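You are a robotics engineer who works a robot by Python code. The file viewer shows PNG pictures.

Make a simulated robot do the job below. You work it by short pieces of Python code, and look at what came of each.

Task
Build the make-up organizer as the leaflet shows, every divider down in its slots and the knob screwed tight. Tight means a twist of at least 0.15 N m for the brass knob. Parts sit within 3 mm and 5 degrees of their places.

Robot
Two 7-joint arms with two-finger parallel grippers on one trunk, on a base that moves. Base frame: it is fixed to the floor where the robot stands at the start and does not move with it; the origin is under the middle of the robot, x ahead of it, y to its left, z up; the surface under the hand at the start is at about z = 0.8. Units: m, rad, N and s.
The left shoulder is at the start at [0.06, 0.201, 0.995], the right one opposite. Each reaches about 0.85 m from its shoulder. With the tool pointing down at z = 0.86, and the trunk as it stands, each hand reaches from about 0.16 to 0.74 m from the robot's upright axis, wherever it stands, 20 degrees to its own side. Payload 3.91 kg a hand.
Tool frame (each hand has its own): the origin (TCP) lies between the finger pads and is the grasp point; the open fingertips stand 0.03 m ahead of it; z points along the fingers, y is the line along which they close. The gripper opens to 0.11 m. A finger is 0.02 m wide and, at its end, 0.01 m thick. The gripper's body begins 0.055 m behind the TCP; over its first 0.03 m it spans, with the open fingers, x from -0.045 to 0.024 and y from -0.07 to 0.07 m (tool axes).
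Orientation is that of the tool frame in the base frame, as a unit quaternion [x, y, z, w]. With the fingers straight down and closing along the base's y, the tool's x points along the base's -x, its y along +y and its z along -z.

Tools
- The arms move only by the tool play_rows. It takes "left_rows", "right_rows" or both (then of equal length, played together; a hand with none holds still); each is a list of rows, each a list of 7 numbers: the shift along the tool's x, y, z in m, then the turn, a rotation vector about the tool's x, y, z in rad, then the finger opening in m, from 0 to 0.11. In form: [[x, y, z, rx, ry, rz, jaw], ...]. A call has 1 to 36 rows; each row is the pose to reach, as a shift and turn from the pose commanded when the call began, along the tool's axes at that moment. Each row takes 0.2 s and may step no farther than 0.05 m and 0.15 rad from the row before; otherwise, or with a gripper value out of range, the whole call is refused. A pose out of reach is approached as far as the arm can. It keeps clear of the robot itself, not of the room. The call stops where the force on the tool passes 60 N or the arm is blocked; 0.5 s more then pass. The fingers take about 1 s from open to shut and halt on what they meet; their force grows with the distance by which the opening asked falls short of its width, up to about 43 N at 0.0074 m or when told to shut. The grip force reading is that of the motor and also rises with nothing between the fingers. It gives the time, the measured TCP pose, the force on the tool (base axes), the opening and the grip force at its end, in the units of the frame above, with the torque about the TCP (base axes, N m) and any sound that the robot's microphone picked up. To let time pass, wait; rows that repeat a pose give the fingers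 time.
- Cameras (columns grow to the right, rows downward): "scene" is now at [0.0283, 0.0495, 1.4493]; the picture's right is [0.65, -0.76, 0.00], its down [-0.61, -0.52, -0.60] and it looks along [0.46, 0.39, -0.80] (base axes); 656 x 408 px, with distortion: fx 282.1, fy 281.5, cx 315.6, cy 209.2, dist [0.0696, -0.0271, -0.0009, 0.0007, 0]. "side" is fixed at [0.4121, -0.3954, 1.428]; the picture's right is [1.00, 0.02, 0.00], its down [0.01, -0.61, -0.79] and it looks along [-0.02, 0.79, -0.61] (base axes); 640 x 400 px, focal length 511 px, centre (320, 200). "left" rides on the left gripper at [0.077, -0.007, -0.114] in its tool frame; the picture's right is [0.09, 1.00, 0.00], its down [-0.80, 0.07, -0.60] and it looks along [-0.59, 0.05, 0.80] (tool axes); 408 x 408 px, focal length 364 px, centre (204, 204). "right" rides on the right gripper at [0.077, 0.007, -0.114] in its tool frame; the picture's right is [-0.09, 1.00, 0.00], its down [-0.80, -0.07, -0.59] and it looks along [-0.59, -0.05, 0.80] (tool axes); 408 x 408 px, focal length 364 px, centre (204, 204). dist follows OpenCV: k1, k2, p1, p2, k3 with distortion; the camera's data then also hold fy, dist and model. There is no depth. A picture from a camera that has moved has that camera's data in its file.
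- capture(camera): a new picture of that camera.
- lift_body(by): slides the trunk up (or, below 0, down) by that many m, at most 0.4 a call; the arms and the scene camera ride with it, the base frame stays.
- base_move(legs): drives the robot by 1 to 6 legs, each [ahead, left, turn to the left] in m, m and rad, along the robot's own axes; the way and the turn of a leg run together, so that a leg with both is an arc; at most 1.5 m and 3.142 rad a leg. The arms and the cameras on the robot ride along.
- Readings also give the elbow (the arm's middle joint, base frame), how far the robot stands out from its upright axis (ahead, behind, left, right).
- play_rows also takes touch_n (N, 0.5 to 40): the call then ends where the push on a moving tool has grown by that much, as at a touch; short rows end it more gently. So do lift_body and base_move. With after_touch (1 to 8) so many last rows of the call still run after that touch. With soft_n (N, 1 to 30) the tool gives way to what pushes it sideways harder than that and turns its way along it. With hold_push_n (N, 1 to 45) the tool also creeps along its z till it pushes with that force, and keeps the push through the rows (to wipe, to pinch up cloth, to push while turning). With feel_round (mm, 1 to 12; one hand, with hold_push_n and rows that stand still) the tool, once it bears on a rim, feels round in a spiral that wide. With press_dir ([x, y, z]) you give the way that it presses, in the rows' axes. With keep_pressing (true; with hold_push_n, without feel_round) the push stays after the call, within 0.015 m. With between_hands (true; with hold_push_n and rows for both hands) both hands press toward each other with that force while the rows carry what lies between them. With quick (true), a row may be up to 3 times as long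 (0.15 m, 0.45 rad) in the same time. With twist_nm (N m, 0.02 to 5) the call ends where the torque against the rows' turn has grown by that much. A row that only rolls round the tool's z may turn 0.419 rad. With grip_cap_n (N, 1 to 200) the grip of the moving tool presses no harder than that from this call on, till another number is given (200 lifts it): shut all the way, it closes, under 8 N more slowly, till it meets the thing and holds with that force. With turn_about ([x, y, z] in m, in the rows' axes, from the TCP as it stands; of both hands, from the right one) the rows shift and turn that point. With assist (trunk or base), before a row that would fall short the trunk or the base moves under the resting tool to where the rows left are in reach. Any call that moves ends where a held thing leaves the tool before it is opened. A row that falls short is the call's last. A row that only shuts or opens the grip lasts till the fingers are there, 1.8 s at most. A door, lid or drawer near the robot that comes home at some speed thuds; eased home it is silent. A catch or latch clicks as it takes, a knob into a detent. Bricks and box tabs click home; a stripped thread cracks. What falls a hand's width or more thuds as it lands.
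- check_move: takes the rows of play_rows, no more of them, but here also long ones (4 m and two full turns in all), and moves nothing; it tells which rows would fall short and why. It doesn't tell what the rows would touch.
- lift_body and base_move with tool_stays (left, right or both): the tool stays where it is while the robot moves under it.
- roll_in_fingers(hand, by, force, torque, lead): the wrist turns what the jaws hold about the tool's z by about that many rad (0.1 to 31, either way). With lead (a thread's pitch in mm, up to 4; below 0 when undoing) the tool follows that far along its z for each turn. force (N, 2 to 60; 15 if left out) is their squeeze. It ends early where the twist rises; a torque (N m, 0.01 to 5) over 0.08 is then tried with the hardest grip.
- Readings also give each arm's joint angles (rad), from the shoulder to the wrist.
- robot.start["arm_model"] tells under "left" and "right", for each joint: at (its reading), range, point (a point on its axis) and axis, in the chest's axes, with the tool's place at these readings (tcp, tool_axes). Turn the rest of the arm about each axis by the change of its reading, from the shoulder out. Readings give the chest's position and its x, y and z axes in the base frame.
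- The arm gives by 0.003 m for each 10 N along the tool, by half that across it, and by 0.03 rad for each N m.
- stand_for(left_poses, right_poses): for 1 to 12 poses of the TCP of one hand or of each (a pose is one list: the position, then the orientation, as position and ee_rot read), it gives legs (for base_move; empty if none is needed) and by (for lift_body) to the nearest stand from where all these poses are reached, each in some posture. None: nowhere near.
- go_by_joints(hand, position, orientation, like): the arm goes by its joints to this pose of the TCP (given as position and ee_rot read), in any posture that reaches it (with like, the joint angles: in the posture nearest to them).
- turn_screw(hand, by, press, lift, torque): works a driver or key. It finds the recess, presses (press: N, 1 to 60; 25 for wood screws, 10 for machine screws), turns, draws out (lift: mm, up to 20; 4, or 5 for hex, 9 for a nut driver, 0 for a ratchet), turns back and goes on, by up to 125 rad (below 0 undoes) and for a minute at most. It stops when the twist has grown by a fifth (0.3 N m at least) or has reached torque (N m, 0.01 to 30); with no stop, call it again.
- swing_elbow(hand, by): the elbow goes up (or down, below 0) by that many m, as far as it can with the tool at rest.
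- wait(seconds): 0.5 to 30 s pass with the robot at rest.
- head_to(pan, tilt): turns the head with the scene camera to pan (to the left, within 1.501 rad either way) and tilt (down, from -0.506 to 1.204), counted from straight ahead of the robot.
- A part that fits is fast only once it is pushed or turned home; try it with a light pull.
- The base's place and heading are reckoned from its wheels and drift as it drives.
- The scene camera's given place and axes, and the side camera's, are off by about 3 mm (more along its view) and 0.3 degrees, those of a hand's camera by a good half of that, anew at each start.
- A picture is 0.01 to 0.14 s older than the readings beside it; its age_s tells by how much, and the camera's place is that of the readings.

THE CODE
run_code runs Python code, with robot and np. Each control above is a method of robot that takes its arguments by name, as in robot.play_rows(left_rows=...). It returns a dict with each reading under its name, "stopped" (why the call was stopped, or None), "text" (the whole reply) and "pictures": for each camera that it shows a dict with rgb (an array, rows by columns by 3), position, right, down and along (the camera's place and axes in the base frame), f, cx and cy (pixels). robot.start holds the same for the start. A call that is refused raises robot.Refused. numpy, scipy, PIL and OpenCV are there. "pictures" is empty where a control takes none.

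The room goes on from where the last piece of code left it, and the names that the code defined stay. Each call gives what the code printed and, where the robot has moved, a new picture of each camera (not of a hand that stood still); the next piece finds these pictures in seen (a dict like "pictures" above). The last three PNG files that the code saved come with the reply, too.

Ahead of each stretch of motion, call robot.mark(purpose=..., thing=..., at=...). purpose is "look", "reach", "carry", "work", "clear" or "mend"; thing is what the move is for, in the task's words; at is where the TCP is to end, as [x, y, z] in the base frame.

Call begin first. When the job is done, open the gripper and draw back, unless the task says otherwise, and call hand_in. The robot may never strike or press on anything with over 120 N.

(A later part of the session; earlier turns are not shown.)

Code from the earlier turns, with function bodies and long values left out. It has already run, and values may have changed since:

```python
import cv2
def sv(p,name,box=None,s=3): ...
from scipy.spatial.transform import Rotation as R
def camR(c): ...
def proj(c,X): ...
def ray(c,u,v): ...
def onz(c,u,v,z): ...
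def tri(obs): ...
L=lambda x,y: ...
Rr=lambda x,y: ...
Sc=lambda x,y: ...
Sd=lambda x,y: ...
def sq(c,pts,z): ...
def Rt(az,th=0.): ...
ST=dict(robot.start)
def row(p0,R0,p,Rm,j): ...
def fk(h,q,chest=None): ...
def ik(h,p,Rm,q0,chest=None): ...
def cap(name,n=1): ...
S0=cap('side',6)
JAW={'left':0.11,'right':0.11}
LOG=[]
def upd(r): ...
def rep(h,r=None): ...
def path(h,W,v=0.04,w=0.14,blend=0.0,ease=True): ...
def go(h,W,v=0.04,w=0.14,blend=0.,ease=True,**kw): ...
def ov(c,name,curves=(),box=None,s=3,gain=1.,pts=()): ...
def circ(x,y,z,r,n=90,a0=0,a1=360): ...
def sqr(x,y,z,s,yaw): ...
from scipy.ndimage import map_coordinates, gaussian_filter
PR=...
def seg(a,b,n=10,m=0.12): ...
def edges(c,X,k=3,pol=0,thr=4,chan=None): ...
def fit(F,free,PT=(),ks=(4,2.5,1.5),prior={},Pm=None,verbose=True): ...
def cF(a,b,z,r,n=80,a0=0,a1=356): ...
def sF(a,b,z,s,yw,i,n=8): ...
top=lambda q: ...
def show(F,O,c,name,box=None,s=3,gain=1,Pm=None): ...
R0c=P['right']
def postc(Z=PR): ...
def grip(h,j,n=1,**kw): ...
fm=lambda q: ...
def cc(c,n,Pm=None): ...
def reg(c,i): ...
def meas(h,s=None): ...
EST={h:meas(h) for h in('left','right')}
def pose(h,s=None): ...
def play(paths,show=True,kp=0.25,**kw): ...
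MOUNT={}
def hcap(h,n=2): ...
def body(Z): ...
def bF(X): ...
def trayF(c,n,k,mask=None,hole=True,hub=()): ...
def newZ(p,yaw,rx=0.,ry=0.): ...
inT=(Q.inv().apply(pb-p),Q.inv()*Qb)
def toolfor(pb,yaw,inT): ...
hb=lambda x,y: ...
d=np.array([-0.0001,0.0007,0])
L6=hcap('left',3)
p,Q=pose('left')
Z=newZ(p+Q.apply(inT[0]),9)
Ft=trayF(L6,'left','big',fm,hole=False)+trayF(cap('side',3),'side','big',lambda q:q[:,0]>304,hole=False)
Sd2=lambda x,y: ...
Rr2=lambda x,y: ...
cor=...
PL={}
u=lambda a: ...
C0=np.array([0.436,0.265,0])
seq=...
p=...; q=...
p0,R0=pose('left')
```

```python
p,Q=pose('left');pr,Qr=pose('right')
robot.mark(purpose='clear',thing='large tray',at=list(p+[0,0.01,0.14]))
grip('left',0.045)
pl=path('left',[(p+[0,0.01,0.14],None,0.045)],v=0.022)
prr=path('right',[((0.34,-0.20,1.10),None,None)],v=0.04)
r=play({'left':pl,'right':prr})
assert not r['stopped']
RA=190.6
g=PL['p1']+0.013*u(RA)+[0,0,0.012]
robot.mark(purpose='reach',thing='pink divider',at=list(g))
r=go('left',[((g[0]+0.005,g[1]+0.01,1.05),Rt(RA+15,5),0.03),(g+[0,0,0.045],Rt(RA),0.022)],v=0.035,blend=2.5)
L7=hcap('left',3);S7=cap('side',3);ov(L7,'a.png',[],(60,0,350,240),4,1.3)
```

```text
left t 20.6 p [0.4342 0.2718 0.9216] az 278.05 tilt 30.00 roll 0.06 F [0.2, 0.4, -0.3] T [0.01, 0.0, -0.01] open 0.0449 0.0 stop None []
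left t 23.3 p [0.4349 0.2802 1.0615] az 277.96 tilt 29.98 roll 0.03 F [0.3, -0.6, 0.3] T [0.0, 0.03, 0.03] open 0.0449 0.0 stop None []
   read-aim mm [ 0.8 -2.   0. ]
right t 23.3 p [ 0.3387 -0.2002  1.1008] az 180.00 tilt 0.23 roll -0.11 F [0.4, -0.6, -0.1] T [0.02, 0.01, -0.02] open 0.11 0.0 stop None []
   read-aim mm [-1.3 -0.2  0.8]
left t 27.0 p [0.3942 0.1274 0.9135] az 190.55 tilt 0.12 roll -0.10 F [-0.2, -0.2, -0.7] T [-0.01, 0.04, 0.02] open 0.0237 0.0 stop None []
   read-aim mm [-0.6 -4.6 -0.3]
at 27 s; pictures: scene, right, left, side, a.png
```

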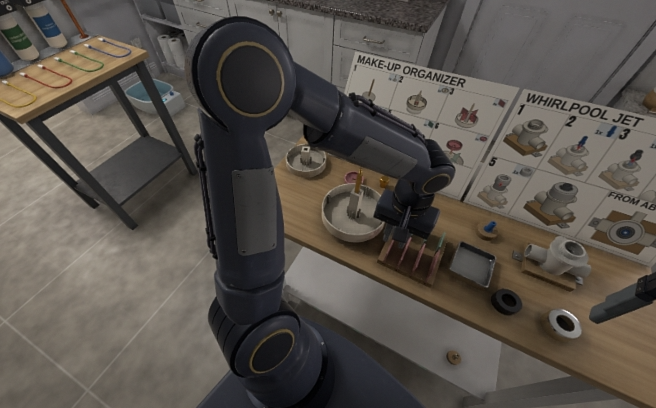

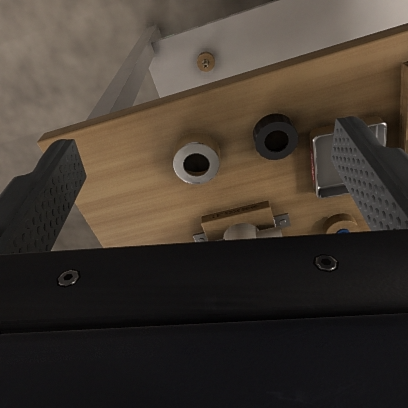

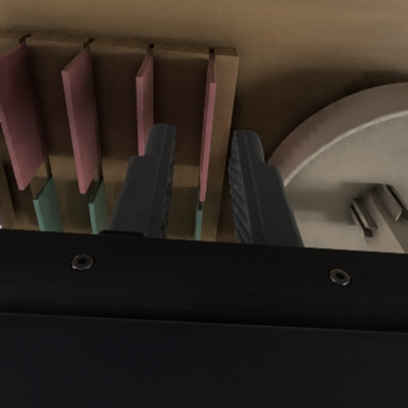

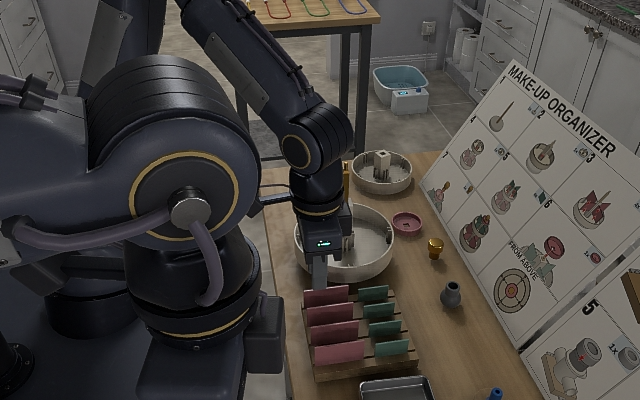

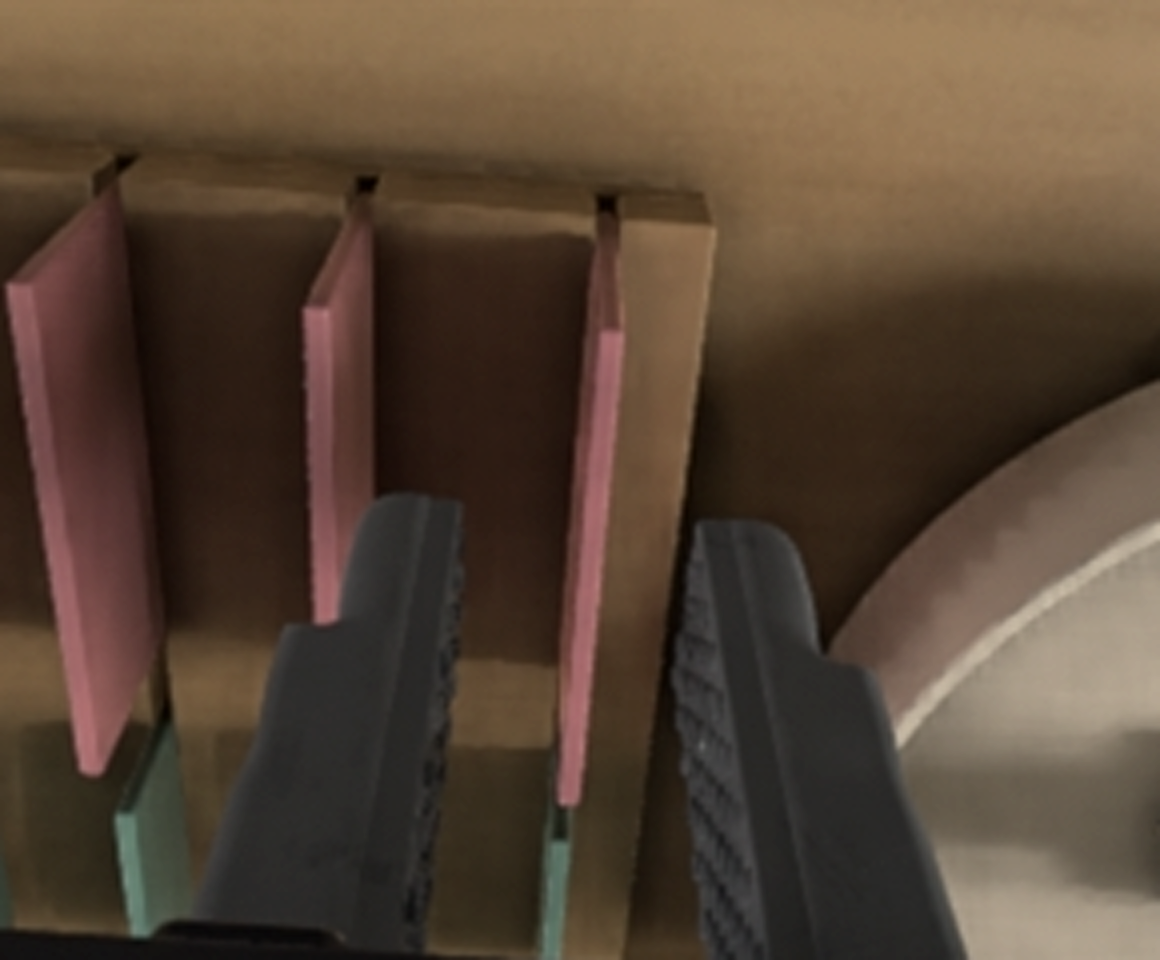

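```python
a,b,_=fk('left',ST['left_joint angles']);print(a,meas('left')[0],pose('left')[0],L7['raw']['position']-pose('left')[1].apply(MOUNT['left'][0]),ST['chest position'])
EST['left']=(meas('left')[0]+[0,0.0007,0],EST['left'][1]);L7=hcap('left',3)
c=cc(L7,'left');f7=lambda x,y:(60+x/4,y/4)
for k,e,uv in(('p1',0,(611,331)),('p1',1,(568,804)),('p2',0,(317,308)),('p3',0,(20,285)),('p3',1,(90,774)),('g1',0,(560,840)),('g3',0,(124,814))):
    print(k,onz(c,*f7(*uv),0.8565 if k[0]=='p' else 0.844),tri([Sd2(*cor[k][e][:2]),Rr2(*cor[k][e][2:]),(c,*f7(*uv))]))
p,Q=pose('left');o=ST['left_opening']/2
fing=[p+Q.apply([[0.01,s*o,-0.03],[0.01,s*o,0.03],[-0.01,s*o,0.03],[-0.01,s*o,-0.03]]) for s in(1,-1)]
def plate(ctr,az,Ln,H,t=0.003):
    a=u(az);n=u(az+90);ctr=np.array(ctr);Z=np.array([0,0,1.])
    return [np.array([ctr+a*Ln/2*i+n*t/2*s-Z*H*j for i,j in((1,0),(-1,0),(-1,1),(1,1),(1,0))]) for s in(1,-1)]
ov(c,'a.png',fing+sum([plate(PL[k],RA,0.0684,0.05) for k in('p1','p2','p3')],[])+[circ(0.4355,0.265,0.8553,0.0855)],(40,20,408,240),4,1.5)
```

```text
[0.3923 0.1275 0.9146] [0.3942 0.1274 0.9135] [0.3946 0.1308 0.9138] [0.3936 0.1303 0.9144] [0.0008, -0.0005, 0.9953]
p1 [0.374  0.1268 0.8565] (array([0.3739, 0.1274, 0.8572]), [array([ 0.1, -0.1]), array([-0.8, -0.2]), array([1.2, 0.6])])
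p1 [0.4418 0.1404 0.8565] (array([0.4411, 0.1404, 0.8574]), [array([-0.,  0.]), array([-0.1,  0.1]), array([ 0.2, -0. ])])
p2 [0.3807 0.093  0.8565] (array([0.3802, 0.0934, 0.8577]), [array([ 0.2, -0.1]), array([-0.5, -0.2]), array([0.7, 0. ])])
p3 [0.3874 0.0595 0.8565] (array([0.387 , 0.0606, 0.8573]), [array([ 0.3, -0.4]), array([-1.3, -0.4]), array([1.9, 0.2])])
p3 [0.4553 0.0728 0.8565] (array([0.4543, 0.0732, 0.8575]), [array([ 0.2, -0.2]), array([-0.4, -0.1]), array([ 0.5, -0.3])])
g1 [0.4578 0.1435 0.844 ] (array([0.4567, 0.1436, 0.8454]), [array([ 0.3, -0.2]), array([-0.6, -0.3]), array([ 0.5, -0. ])])
g3 [0.4715 0.076  0.844 ] (array([0.4698, 0.0768, 0.8455]), [array([ 0.3, -0.4]), array([-0.8, -0.1]), array([ 0.9, -0.3])])
at 27 s; pictures: a.png
```

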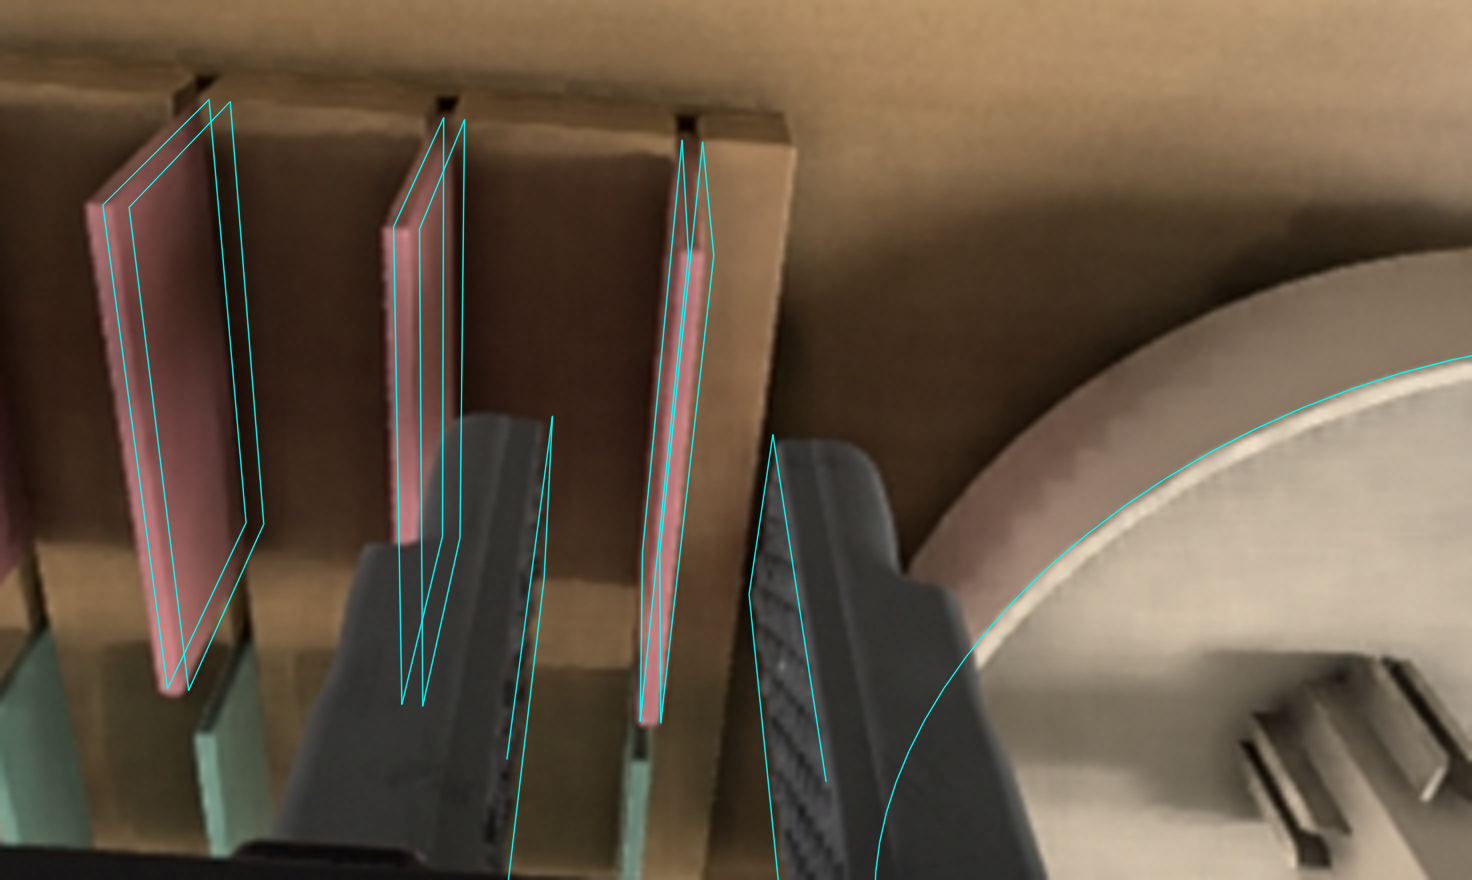

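```python
def chest(): 
    M=np.array(ST['chest axes']).T;return np.array(ST['chest position']),R.from_matrix(M)
def play(paths,show=True,kp=0.3,**kw):
    n=max(len(p) for p in paths.values())
    paths={h:p+[p[-1]]*(n-len(p)) for h,p in paths.items()}
    for i in range(0,n,36):
        a={};c0,C0_=chest()
        for h,p in paths.items():
            p0,R0=pose(h);a[h+'_rows']=[row(p0,R0,*x) for x in p[i:i+36]]
        r=upd(robot.play_rows(**a,**kw));c1,C1_=chest();D=C1_*C0_.inv()
        for h in('left','right'):
            if h not in paths: EST[h]=(c1+D.apply(EST[h][0]-c0),D*EST[h][1]);continue
            JAW[h]=a[h+'_rows'][-1][6];pp,Qp,_=paths[h][i:i+36][-1];pm,Qm=meas(h)
            pp=c1+D.apply(pp-c0);Qp=D*Qp
            if r['stopped'] or np.linalg.norm(pm-pp)>0.004 or 'hold_push_n' in kw: EST[h]=(pm,Qm)
            else: EST[h]=(pp+kp*(pm-pp),Qp*R.from_rotvec((Qp.inv()*Qm).as_rotvec()*0.6))
            if show: rep(h,r);print('   read-aim mm',((pm-pp)*1000).round(1),'chest',c1)
        if r['stopped']:break
    return r
RA=191.0;PL['p1']=np.array([0.4078,0.1336,0.857])
g=PL['p1']+0.013*u(RA)+[0,0,0.012]
r=go('left',[(g*[1,1,0]+[0,0,0.895],Rt(RA),0.022),(g,Rt(RA),0.022)],v=0.02)
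L8=hcap('left',3)
grip('left',0.0,grip_cap_n=30)
L9=hcap('left',3)
ov(cc(L8,'left'),'a.png',plate(PL['p1'],RA,0.0688,0.054),(130,50,280,240),6,1.8)
ov(cc(L9,'left'),'b.png',[],(130,50,280,240),6,1.8)
```

```text
left t 28.1 p [0.3961 0.1333 0.8694] az 191.14 tilt 0.14 roll -0.22 F [-0.3, -0.1, 0.4] T [0.02, -0.01, -0.01] open 0.0237 0.1 stop None []
   read-aim mm [1.1 2.3 0.4] chest [ 0.0008 -0.0006  0.9953]
left t 30.0 p [0.3961 0.1335 0.8694] az 191.14 tilt -0.00 roll 0.00 F [0.2, -0.9, 0.3] T [0.0, -0.03, -0.02] open 0.0022 26.3 stop None []
at 30 s; pictures: scene, left, side, a.png, b.png
```

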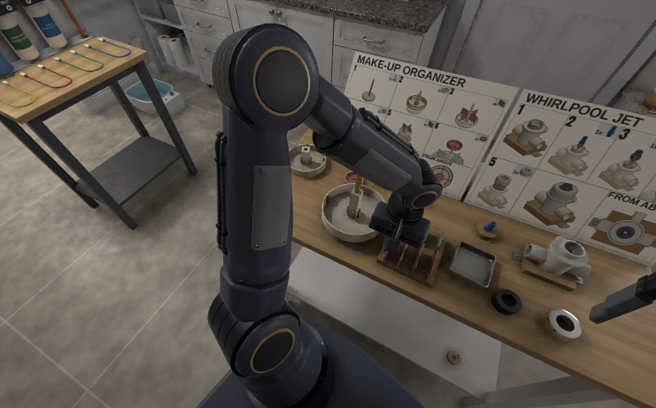

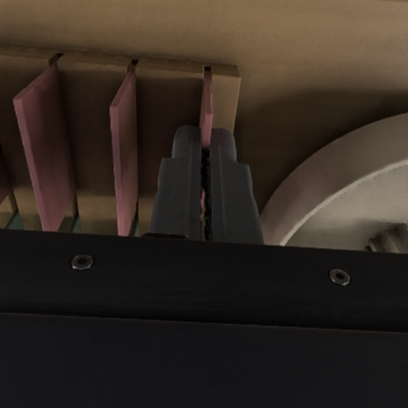

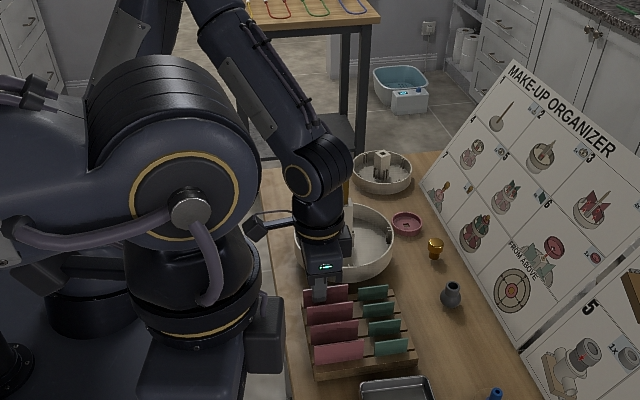

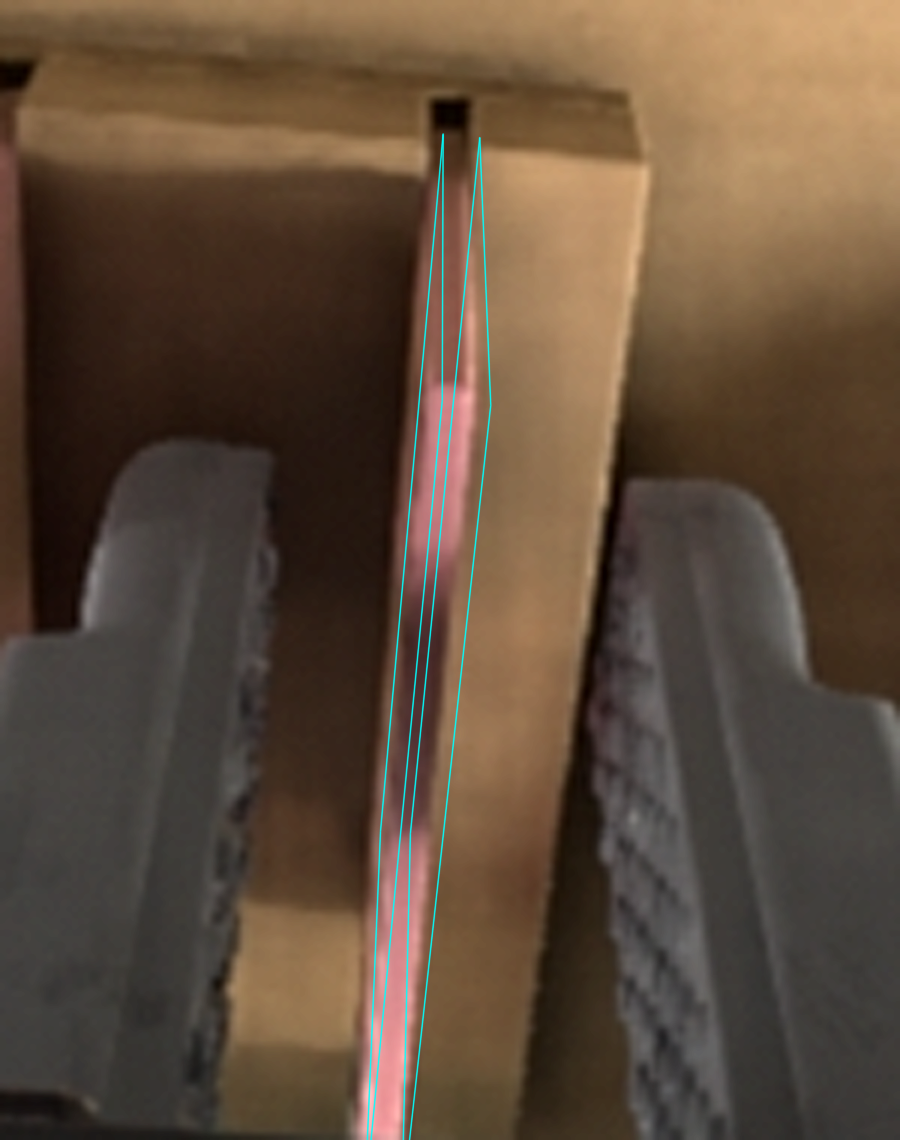

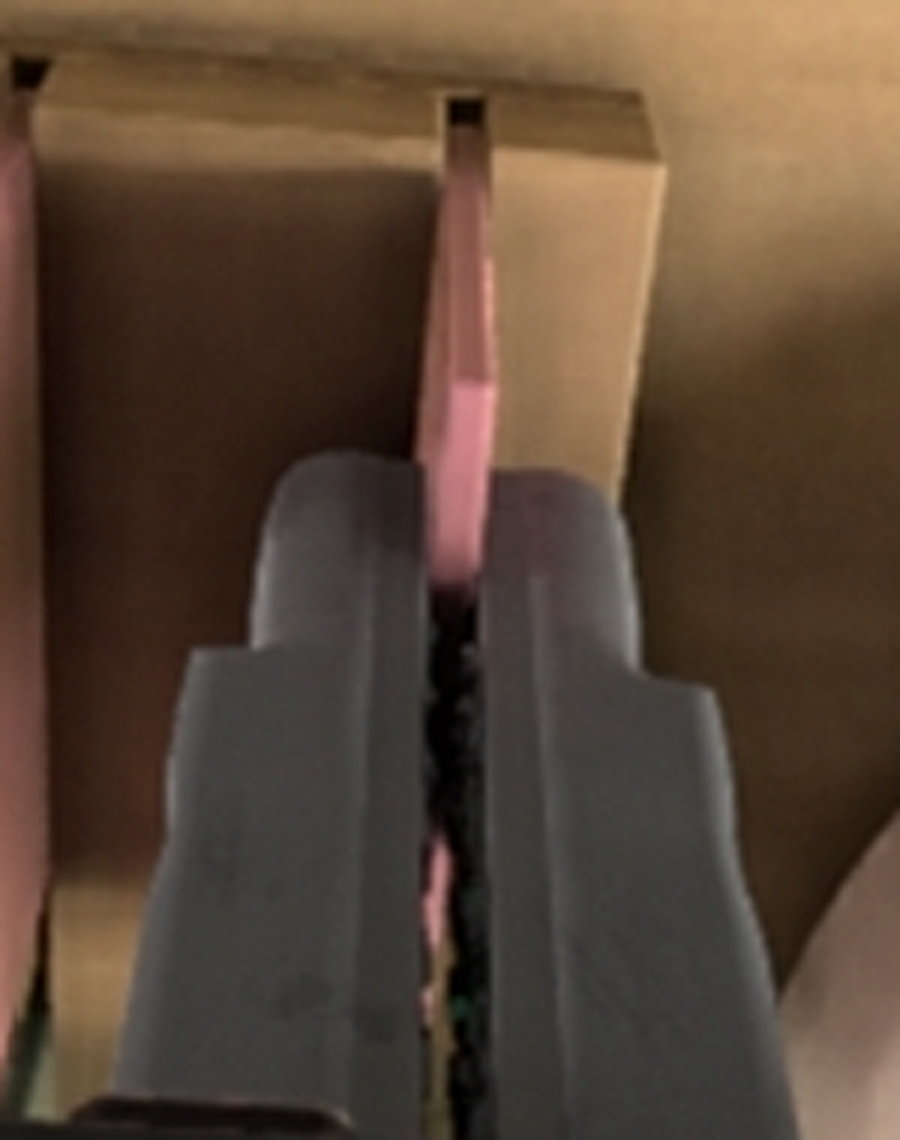

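```python
CT=np.array([0.4355,0.2650,0]);TY=8.2
PD={'p':dict(L=0.0688,H=0.052,zr=0.8555,zf=0.8225,Ro=0.0818,k='big',zh=0.920),'g':dict(L=0.0484,H=0.04,zr=0.9465,zf=0.923,Ro=0.0613,k='small',zh=0.979)}
DONE=[];SMALL=False
def obst():
    o={'post':np.vstack([sqr(*CT[:2],z,0.0102,TY) for z in np.arange(0.92,0.9995,0.0026)]),
       'hub':np.vstack([seg(*sqr(*CT[:2],z,0.024,TY)[i:i+2],9,0) for z in np.arange(0.83,0.9805 if SMALL else 0.9205,0.005) for i in range(4)]),
       'rim':np.vstack([circ(*CT[:2],z,0.0855,180) for z in(0.82,0.84,0.8555)])}
    if SMALL:o['rim2']=np.vstack([circ(*CT[:2],z,0.065,140) for z in(0.92,0.935,0.9465)])
    for t,a in DONE:
        D=PD[t];o['%s@%d'%(t,a)]=seg(CT+0.013*u(a)+[0,0,D['zf']+D['H']],CT+D['Ro']*u(a)+[0,0,D['zf']+D['H']],25,0)
    for k,c in PL.items():
        if k not in TAKEN:o[k]=seg(c+u(RA)*PD[k[0]]['L']/2,c-u(RA)*PD[k[0]]['L']/2,25,0)
    return o
def clear(pl,held=None,h='left'):
    O=obst();res={};pl=[(*pose(h),JAW[h])]+pl
    for a,b in zip(pl[:-1],pl[1:]):
      for s in(0.25,0.5,0.75,1):
        p=a[0]+(b[0]-a[0])*s;Q=a[1]*R.from_rotvec((a[1].inv()*b[1]).as_rotvec()*s);j=b[2]/2
        B={'body':([-0.045,-0.07,-0.085],[0.024,0.07,-0.055]),'wrist':([-0.05,-0.05,-0.25],[0.045,0.05,-0.085]),'cam':([0.055,-0.035,-0.17],[0.11,0.035,-0.098]),
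           'f1':([-0.01,j,-0.055],[0.01,j+0.014,0.03]),'f2':([-0.01,-j-0.014,-0.055],[0.01,-j,0.03])}
        if held is not None:B['held']=held
        for on,X in O.items():
            Y=Q.inv().apply(X-p)
            for bn,(lo,hi) in B.items():
                d=np.linalg.norm(np.maximum(0,np.maximum(np.array(lo)-Y,Y-np.array(hi))),axis=1).min()
                res[bn,on]=min(res.get((bn,on),1),d)
    o=sorted((round(float(d*1000),1),k) for k,d in res.items())[:7];print(len(pl)-1,'rows',o);return o[0][0]
def intool(c,uv,z=None,y=None):
    p,Q=c['tool'];o,d=ray(cc(c,'left'),*uv);o=Q.inv().apply(o-p);d=Q.inv().apply(d)
    return o+d*(z-o[2])/d[2]
TAKEN={'p1'}
e=intool(L9,(130+474/6,50+381/6),0.012);print(e)
xo=e[0];held=([xo-0.0688,-0.0015,0.012],[xo,0.0015,0.064])
a=TY+180;p,Q=pose('left');rr=PD['p']['Ro']-xo
hov=CT+(rr+0.003)*u(a)+[0,0,0.928]
pl=path('left',[(p+[0,0,0.062],None,0),(CT+(rr+0.012)*u(a)+0.04*u(a+90)+[0,0,0.938],Rt(a),0),(hov,Rt(a),0)],v=0.025,blend=2)
clear(pl,held)
robot.mark(purpose='carry',thing='pink divider',at=list(CT+rr*u(a)+[0,0,0.886]))
r=play({'left':pl})
L10=hcap('left',3);S10=cap('side',3)
ov(L10,'a.png',[],(170,45,250,135),11,1.6);ov(S10,'b.png',[],(280,170,400,290),8,1.3)
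```

```text
[ 0.0233 -0.0002  0.012 ]
10 rows [(4.0, ('held', 'hub')), (8.5, ('held', 'rim')), (11.4, ('body', 'post')), (12.0, ('held', 'post')), (16.3, ('wrist', 'post')), (17.1, ('held', 'g1')), (20.2, ('f2', 'p2'))]
left t 32.4 p [0.3761 0.261  0.9289] az 188.49 tilt -0.13 roll 0.22 F [0.4, 0.0, -0.1] T [-0.01, -0.02, 0.02] open 0.0022 26.4 stop None []
   read-aim mm [1.7 4.5 0.9] chest [ 0.0006 -0.0003  0.9953]
at 32 s; pictures: scene, left, side, a.png, b.png
```

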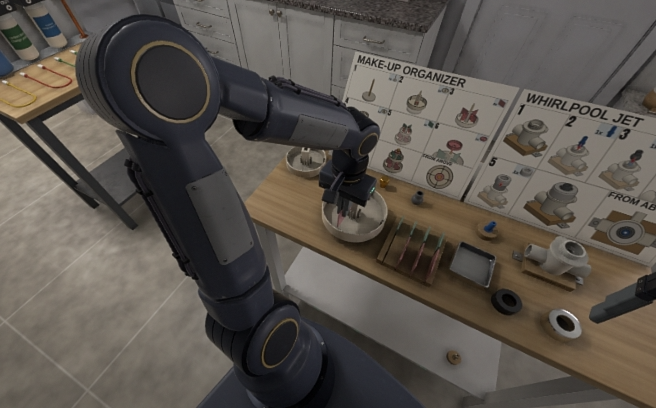

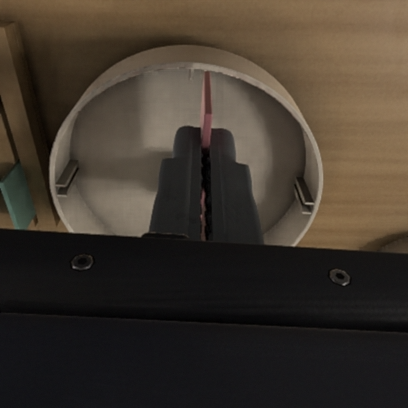

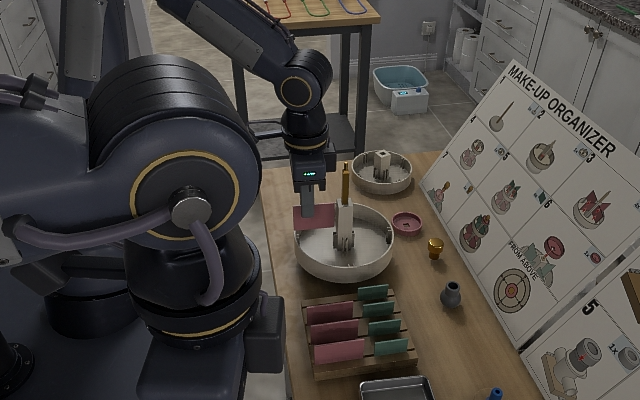

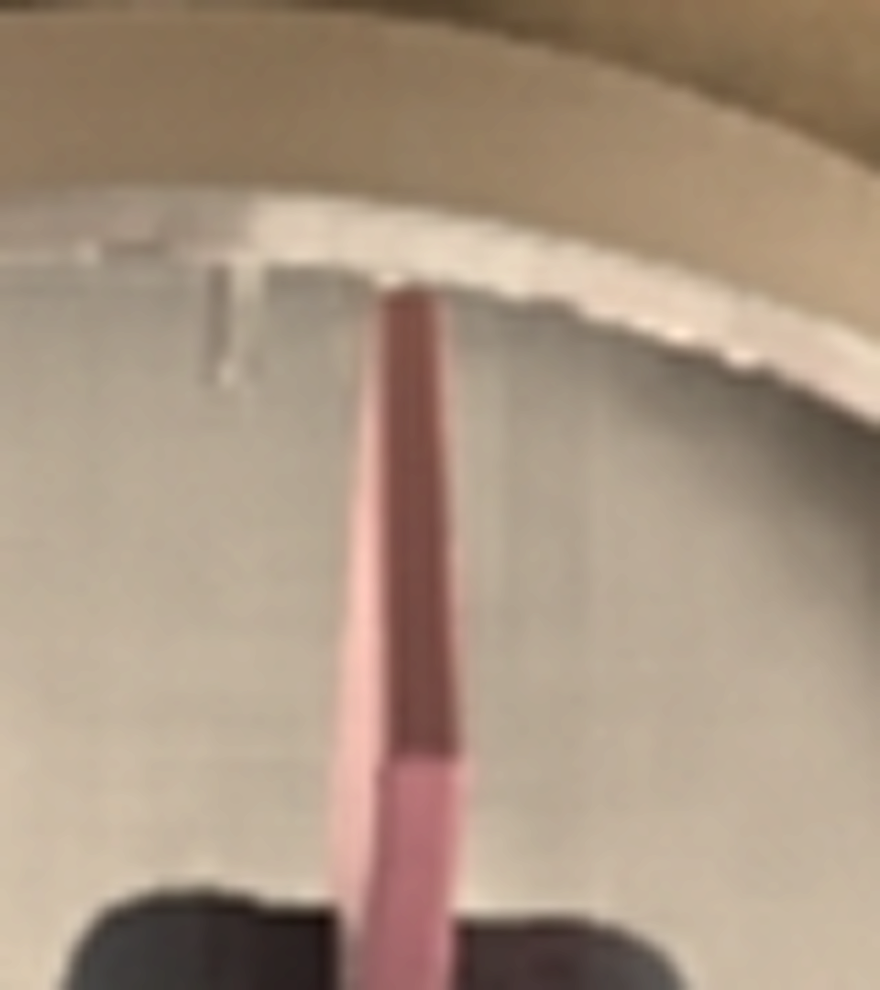

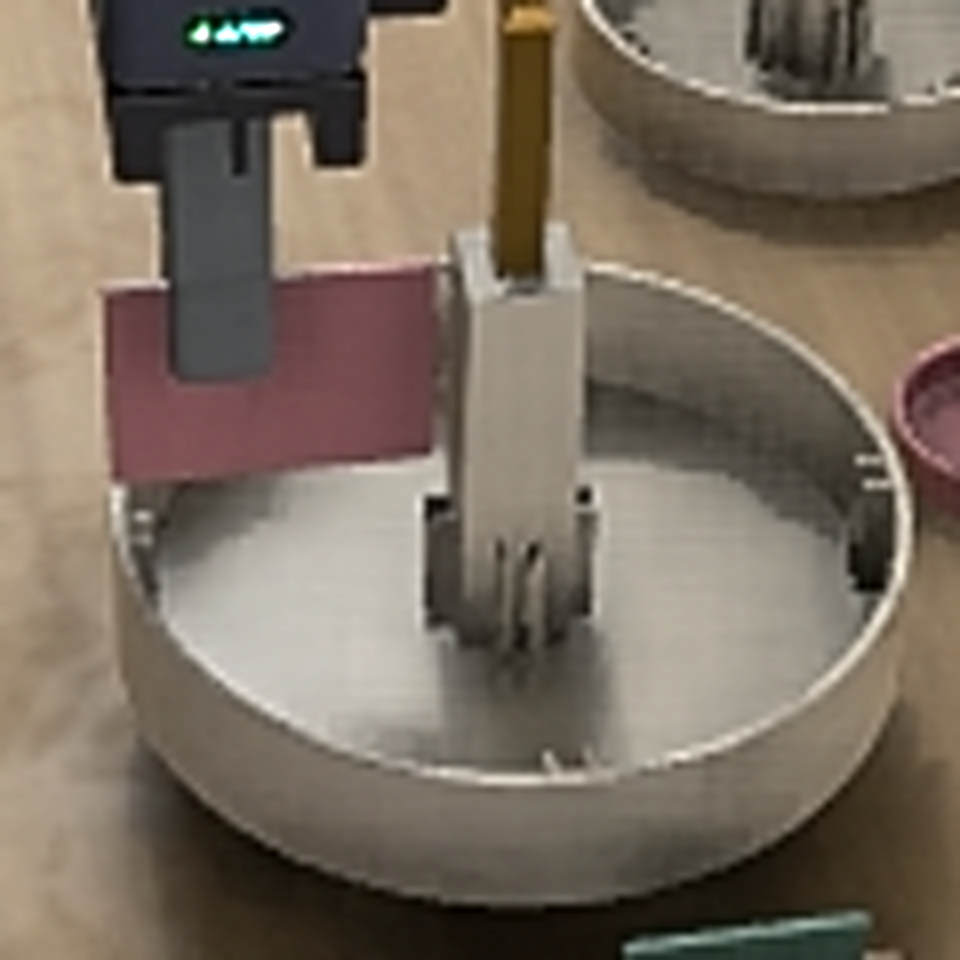

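```python
L11=hcap('left',3);print(L10['raw']['position'],L11['raw']['position'],cv2.phaseCorrelate(L10['rgb'][:120,:,1].astype(float),L11['rgb'][:120,:,1].astype(float)))
for s in LOG:
    a_,b_,_=fk('left',s['left_joint angles'],np.array(s['chest position']));print(s['time'],s['left_position'],((a_-s['left_position'])*1000).round(1),s['left_joint angles'],s['chest position'],s['chest axes'][0])
c=cc(S10,'side');p,Q=pose('left')
def onplane(c,uv,p,Q):
    o,d=ray(c,*uv);o=Q.inv().apply(o-p);d=Q.inv().apply(d);return o-d*o[1]/d[1]
for uv in((103,293),(434,266),(431,454),(112,483),(173,381),(272,373)):print(onplane(c,(280+uv[0]/8,170+uv[1]/8),p,Q))
print(intool(L11,(170+426/11,45+757/11),0.012),intool(L11,(170+407/11,45+288/11),0.062))
ov(cc(L11,'left'),'a.png',[circ(*CT[:2],0.8555,0.0855),circ(*CT[:2],0.8555,0.0826)],(40,35,335,240),5,1.6)
```

```text
[0.299  0.2421 1.0437] [0.299  0.2421 1.0437] ((0.006302244328253437, 0.002858618445017669), 0.9918145208843265)
3.9 [0.355, 0.487, 0.9595] [-0.6 -1.7  0.4] [0.621, 0.244, -0.337, 1.56, 0.374, 1.29, 1.042] [0.0013, 0.0022, 0.9946] [1.0, 0.0, -0.0013]
6.0 [0.3546, 0.4869, 0.9014] [-0.5  0.8  1.6] [0.667, 0.34, -0.339, 1.616, 0.431, 1.168, 0.944] [0.0014, 0.0023, 0.9946] [1.0, 0.0, -0.0014]
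7.1 [0.3545, 0.4868, 0.9014] [-0.4 -0.1  1.2] [0.665, 0.339, -0.339, 1.62, 0.431, 1.164, 0.941] [0.0013, 0.0023, 0.9946] [1.0, 0.0, -0.0013]
10.7 [0.4363, 0.2754, 1.1062] [-0.8 -0.4  1. ] [0.143, 0.162, -0.042, 1.415, 0.188, 1.527, 1.51] [0.0017, 0.0019, 0.9946] [1.0, 0.0, -0.0017]
13.2 [0.4351, 0.2718, 1.0566] [-1.2 -0.5  0.8] [0.162, 0.176, -0.058, 1.553, 0.19, 1.382, 1.447] [0.0015, 0.0022, 0.9946] [1.0, 0.0, -0.0015]
19.6 [0.4341, 0.2722, 0.9215] [-0.4 -0.3  1.3] [0.258, 0.34, -0.096, 1.775, 0.253, 1.031, 1.218] [0.0015, 0.0018, 0.9945] [1.0, -0.0001, -0.0015]
20.6 [0.4342, 0.2718, 0.9216] [-0.4  0.2  1.3] [0.258, 0.34, -0.096, 1.775, 0.253, 1.031, 1.22] [0.0016, 0.0019, 0.9946] [1.0, 0.0, -0.0016]
23.3 [0.4349, 0.2802, 1.0615] [-2.  -0.9  1.8] [0.166, 0.178, -0.082, 1.524, 0.199, 1.415, 1.422] [0.0007, -0.0002, 0.9953] [1.0, 0.0, -0.0012]
27.0 [0.3942, 0.1274, 0.9135] [-1.9  0.1  1.1] [-0.175, 0.398, 0.175, 1.962, -0.485, 0.967, 0.84] [0.0008, -0.0005, 0.9953] [1.0, 0.0, -0.0013]
28.1 [0.3961, 0.1333, 0.8694] [-1.6 -1.2  2.1] [-0.159, 0.483, 0.129, 2.004, -0.543, 0.834, 0.876] [0.0008, -0.0006, 0.9953] [1.0, 0.0, -0.0013]
30.0 [0.3961, 0.1335, 0.8694] [-1.6 -1.   1.9] [-0.161, 0.483, 0.127, 2.005, -0.546, 0.834, 0.878] [0.0009, -0.0006, 0.9953] [1.0, 0.0, -0.0014]
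32.4 [0.3761, 0.261, 0.9289] [-3.  -2.7  2.1] [0.073, 0.176, 0.061, 2.016, -0.443, 0.988, 0.386] [0.0006, -0.0003, 0.9953] [1.0, 0.0, -0.0011]
[0.025  0.     0.0132]
[-0.0434  0.      0.0133]
[-0.0434  0.      0.0644]
[0.025  0.     0.0647]
[0.0113 0.     0.0381]
[-0.0095  0.      0.0382]
[ 0.0232 -0.0002  0.012 ] [ 0.0236 -0.0005  0.062 ]
at 32 s; pictures: a.png
```

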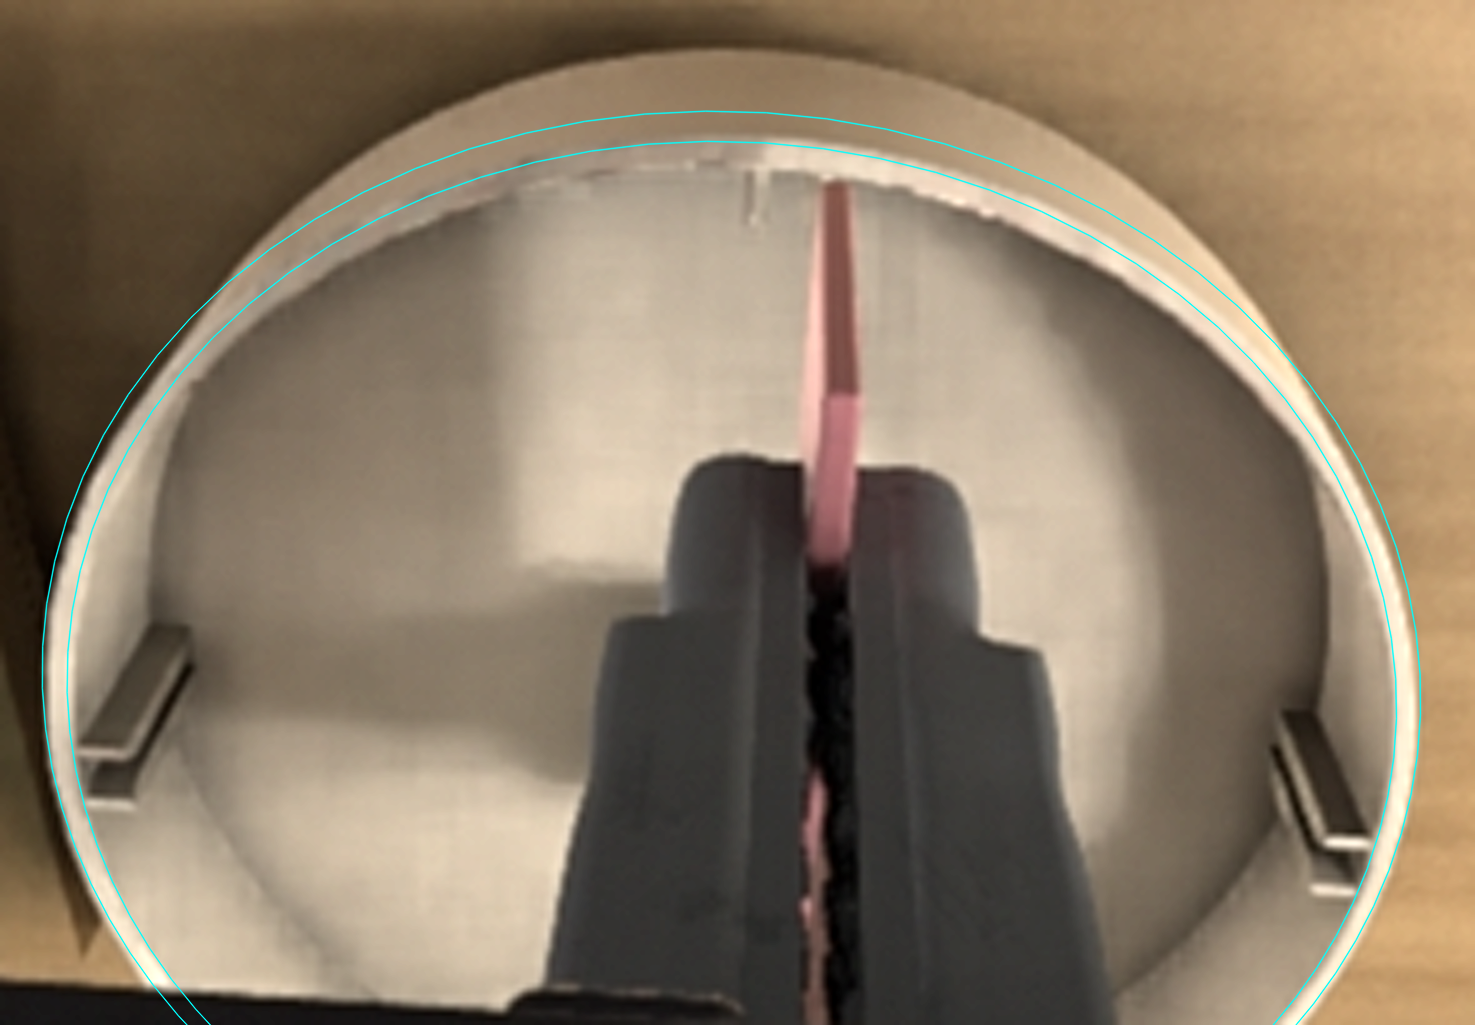

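```python
def nofing(q): return (q[:,1]<228)&~((q[:,0]>148)&(q[:,0]<262)&(q[:,1]>122))&~((q[:,0]>197)&(q[:,0]<215)&(q[:,1]>66))
def rimF(c,t,mask=nofing):
    return [(c,'left',lambda Z:circ(Z['tx'],Z['ty'],Z['tz'],Z['Ro'],160,0,358),1,mask),(c,'left',lambda Z:circ(Z['tx'],Z['ty'],Z['tz'],Z['Ri'],160,0,358),-1,mask)]
Z=dict(PR);Z.update(tx=CT[0]+0.002,ty=CT[1],tz=0.8555,Ro=0.0855,Ri=0.0826)
Ft=rimF(L11,'p');O=fit(Ft,['tx','ty','tz','Ri'],Pm=Z,ks=(3,2,1.5))
c=cc(L11,'left');f=lambda x,y:onz(c,40+x/5,35+y/5,Z['tz'])-[Z['tx'],Z['ty'],0]
for uv in((105,752),(112,802),(1346,842),(1332,890),(756,197)):
    v=f(*uv);print(v,np.linalg.norm(v[:2]),np.degrees(np.arctan2(v[1],v[0]))%90)
show(Ft,O,L11,'a.png',(40,35,335,240),5,1.6,Pm=Z)
Z6=dict(PR);Z6.update(tx=CT[0],ty=CT[1],tz=0.8555,Ro=0.0855,Ri=0.0826);F6=rimF(L6,'p',fm);O6=fit(F6,['tx','ty','tz','Ri'],Pm=Z6,ks=(3,2,1.5))
show(F6,O6,L6,'b.png',(290,135,360,205),12,1.6,Pm=Z6)
```

```text
{'tx': 0.4378, 'ty': 0.2655, 'tz': 0.8557, 'Ri': 0.0825}
[(84, 0.19), (89, 0.29)]
[ 0.0069 -0.0785  0.8557] 0.07878884724175703 5.020976529744146
[ 0.0145 -0.0776  0.8557] 0.07891120292475255 10.57878172080315
[-0.0159  0.0769  0.8557] 0.07855369327057286 11.697555184128433
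[-0.0082  0.0783  0.8557] 0.07873755503586731 5.951068804440368
[-0.0782 -0.0147  0.8557] 0.07957013467958582 10.658851775752169
{'tx': 0.4351, 'ty': 0.265, 'tz': 0.8554, 'Ri': 0.0825}
[(95, 0.2), (92, 0.23)]
at 32 s; pictures: a.png, b.png
```

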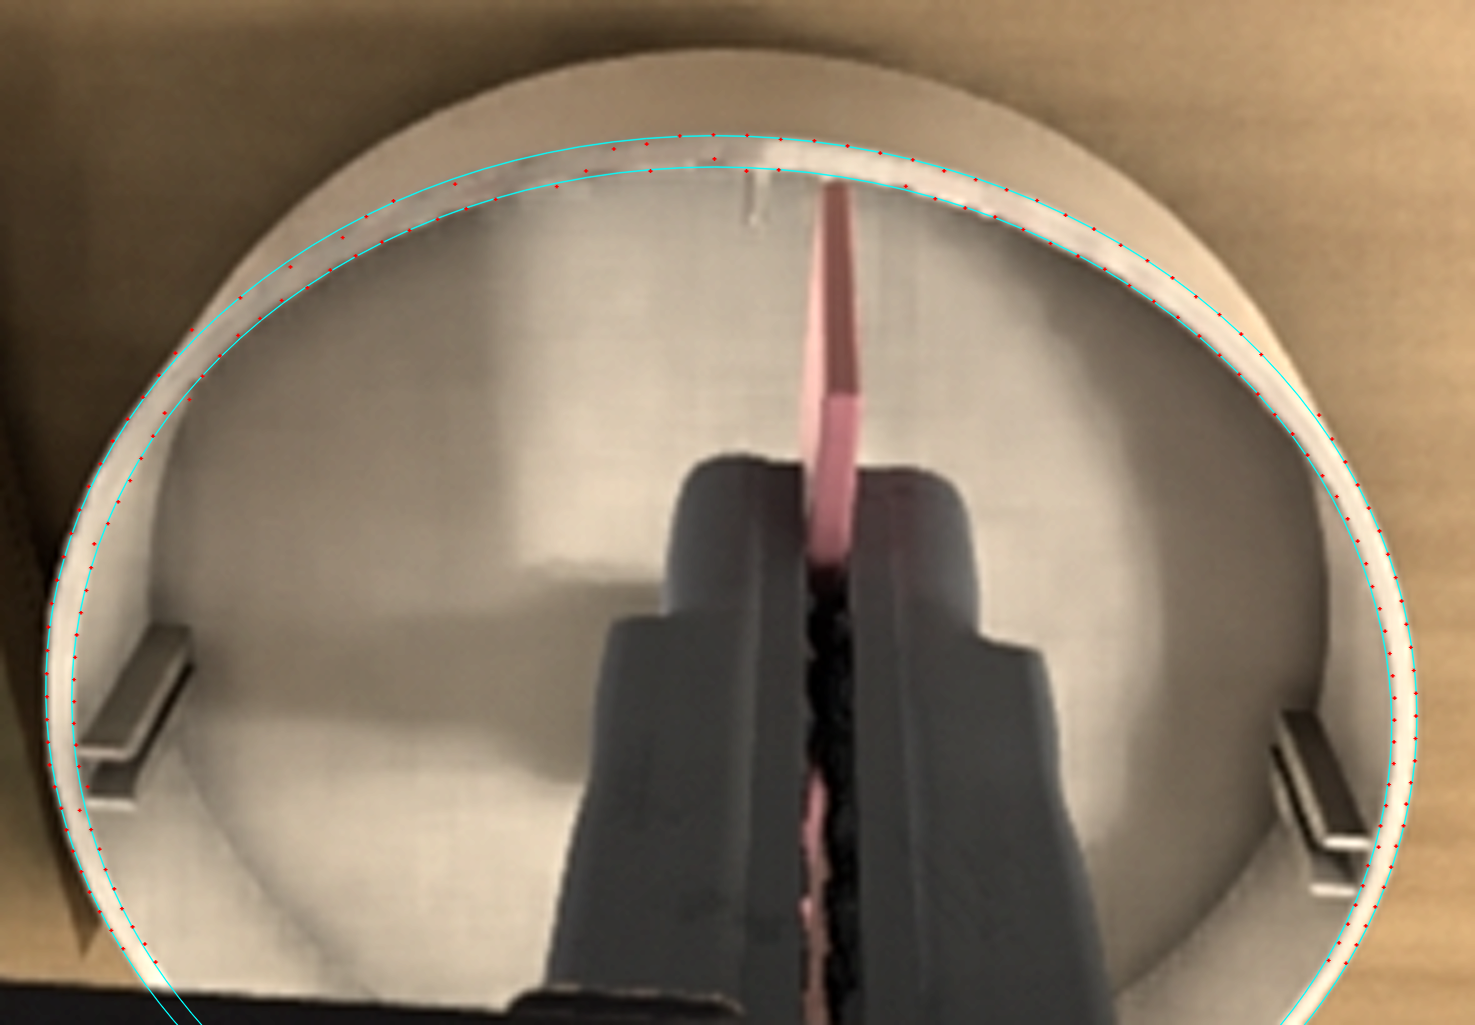

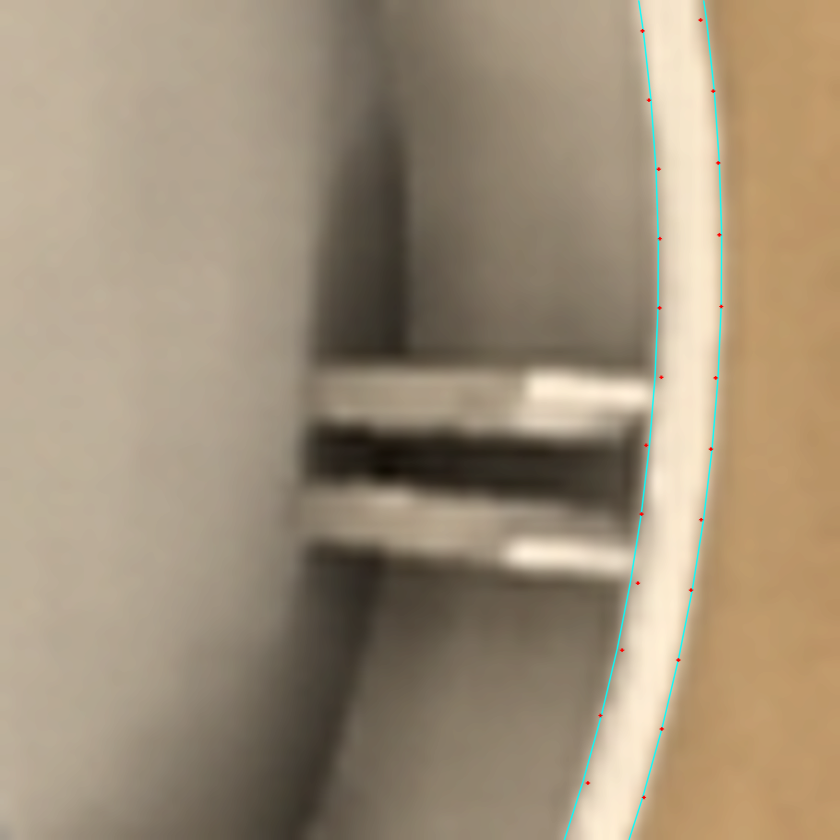

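```python
TY=8.1;PD['p'].update(L=0.0684,H=0.0512,Ro=0.0815,R1=0.0855,R2=0.0825)
def locate(t,a,name='a.png',plate_e=None,box=(40,35,335,240),s=4):
    """find the tray in the hand picture; shift the tool estimate so that the tray is at CT"""
    c=hcap('left',3);D=PD[t];Z=dict(PR);Z.update(tx=CT[0],ty=CT[1],tz=D['zr'],Ro=D['R1'],Ri=D['R2'])
    im=gaussian_filter(c['rgb'].astype(float)@[0.1,0.3,0.6],0.7);k=cc(c,'left');best=None
    for dx in np.arange(-6,6.1,1)*1e-3:
        for dy in np.arange(-6,6.1,1)*1e-3:
            I=[];
            for rr_ in(D['R1']+0.0012,(D['R1']+D['R2'])/2,D['R2']-0.0012):
                q=proj(k,circ(CT[0]+dx,CT[1]+dy,D['zr'],rr_,120));I.append(map_coordinates(im,[q[:,1]-.5,q[:,0]-.5],order=1))
            m=nofing(q);sc=np.clip(np.minimum(I[1]-I[0],I[1]-I[2]),-5,15)[m].mean()
            if best is None or sc>best[0]:best=(sc,dx,dy)
    Z['tx']+=best[1];Z['ty']+=best[2]
    Ft=rimF(c,t);O=fit(Ft,['tx','ty','tz'],Pm=Z,ks=(2.5,1.5))
    d=np.array([Z['tx']-CT[0],Z['ty']-CT[1],Z['tz']-D['zr']]);print('est. error mm',(d*1000).round(1))
    cur=[f[2](Z) for f in Ft];ctr=np.array([Z['tx'],Z['ty'],Z['tz']-0.001])
    for j in range(4):
        for sg in(1,-1): cur.append(np.array([ctr+u(TY+90*j)*r_+sg*0.0039*u(TY+90*j+90) for r_ in(D['R2']-0.0065,D['R2']-0.012)]))
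    p,Q=pose('left')
    if plate_e is not None:
        xo,yo,zt=plate_e
        for nm,x in(('outer',xo),('inner',xo-D['L'])):
            b=p+Q.apply([x,yo,zt+D['H']])-d-CT;print(nm,'radial %.1f lateral %.1f above rim %.1f'%(b@u(a)*1000,b@u(a+90)*1000,(b[2]-D['zr'])*1000))
        cur.append(np.array([p+Q.apply([xo,yo,zt+D['H']])]));cur.append(np.array([p+Q.apply([xo,yo,zt])]))
    ov(k,name,cur,box,s,1.6)
    EST['left']=(p-d,Q);return c
pe_=(0.0232,-0.0004,0.012)
def slotpose(t,a,pe_,above):
    D=PD[t];Q=Rt(a);return CT+D['Ro']*u(a)+[0,0,D['zr']+above]-Q.apply([pe_[0],pe_[1],pe_[2]+D['H']]),Q
a=TY+180
locate('p',a,plate_e=pe_)
r=go('left',[(*slotpose('p',a,pe_,0.003),0)],v=0.003)
L12=locate('p',a,plate_e=pe_);ov(L12,'b.png',[],(170,45,250,135),9,1.6)
```

```text
{'tx': 0.4378, 'ty': 0.2655, 'tz': 0.8557}
[(84, 0.21), (88, 0.31)]
est. error mm [2.3 0.5 0.2]
outer radial 84.8 lateral -3.9 above rim 10.0
inner radial 16.4 lateral -4.4 above rim 10.1
left t 33.8 p [0.3796 0.2553 0.9221] az 187.80 tilt -0.34 roll -0.02 F [0.8, 0.4, -0.6] T [0.03, 0.02, -0.01] open 0.0022 27.1 stop None []
   read-aim mm [ 1.9 -1.9  0.4] chest [ 0.0006 -0.0003  0.9953]
{'tx': 0.4356, 'ty': 0.2662, 'tz': 0.8556}
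[(84, 0.14), (88, 0.39)]
est. error mm [0.1 1.2 0.1]
outer radial 81.1 lateral 1.7 above rim 2.9
inner radial 12.7 lateral 1.9 above rim 3.2
at 34 s; pictures: scene, left, side, a.png, b.png
```

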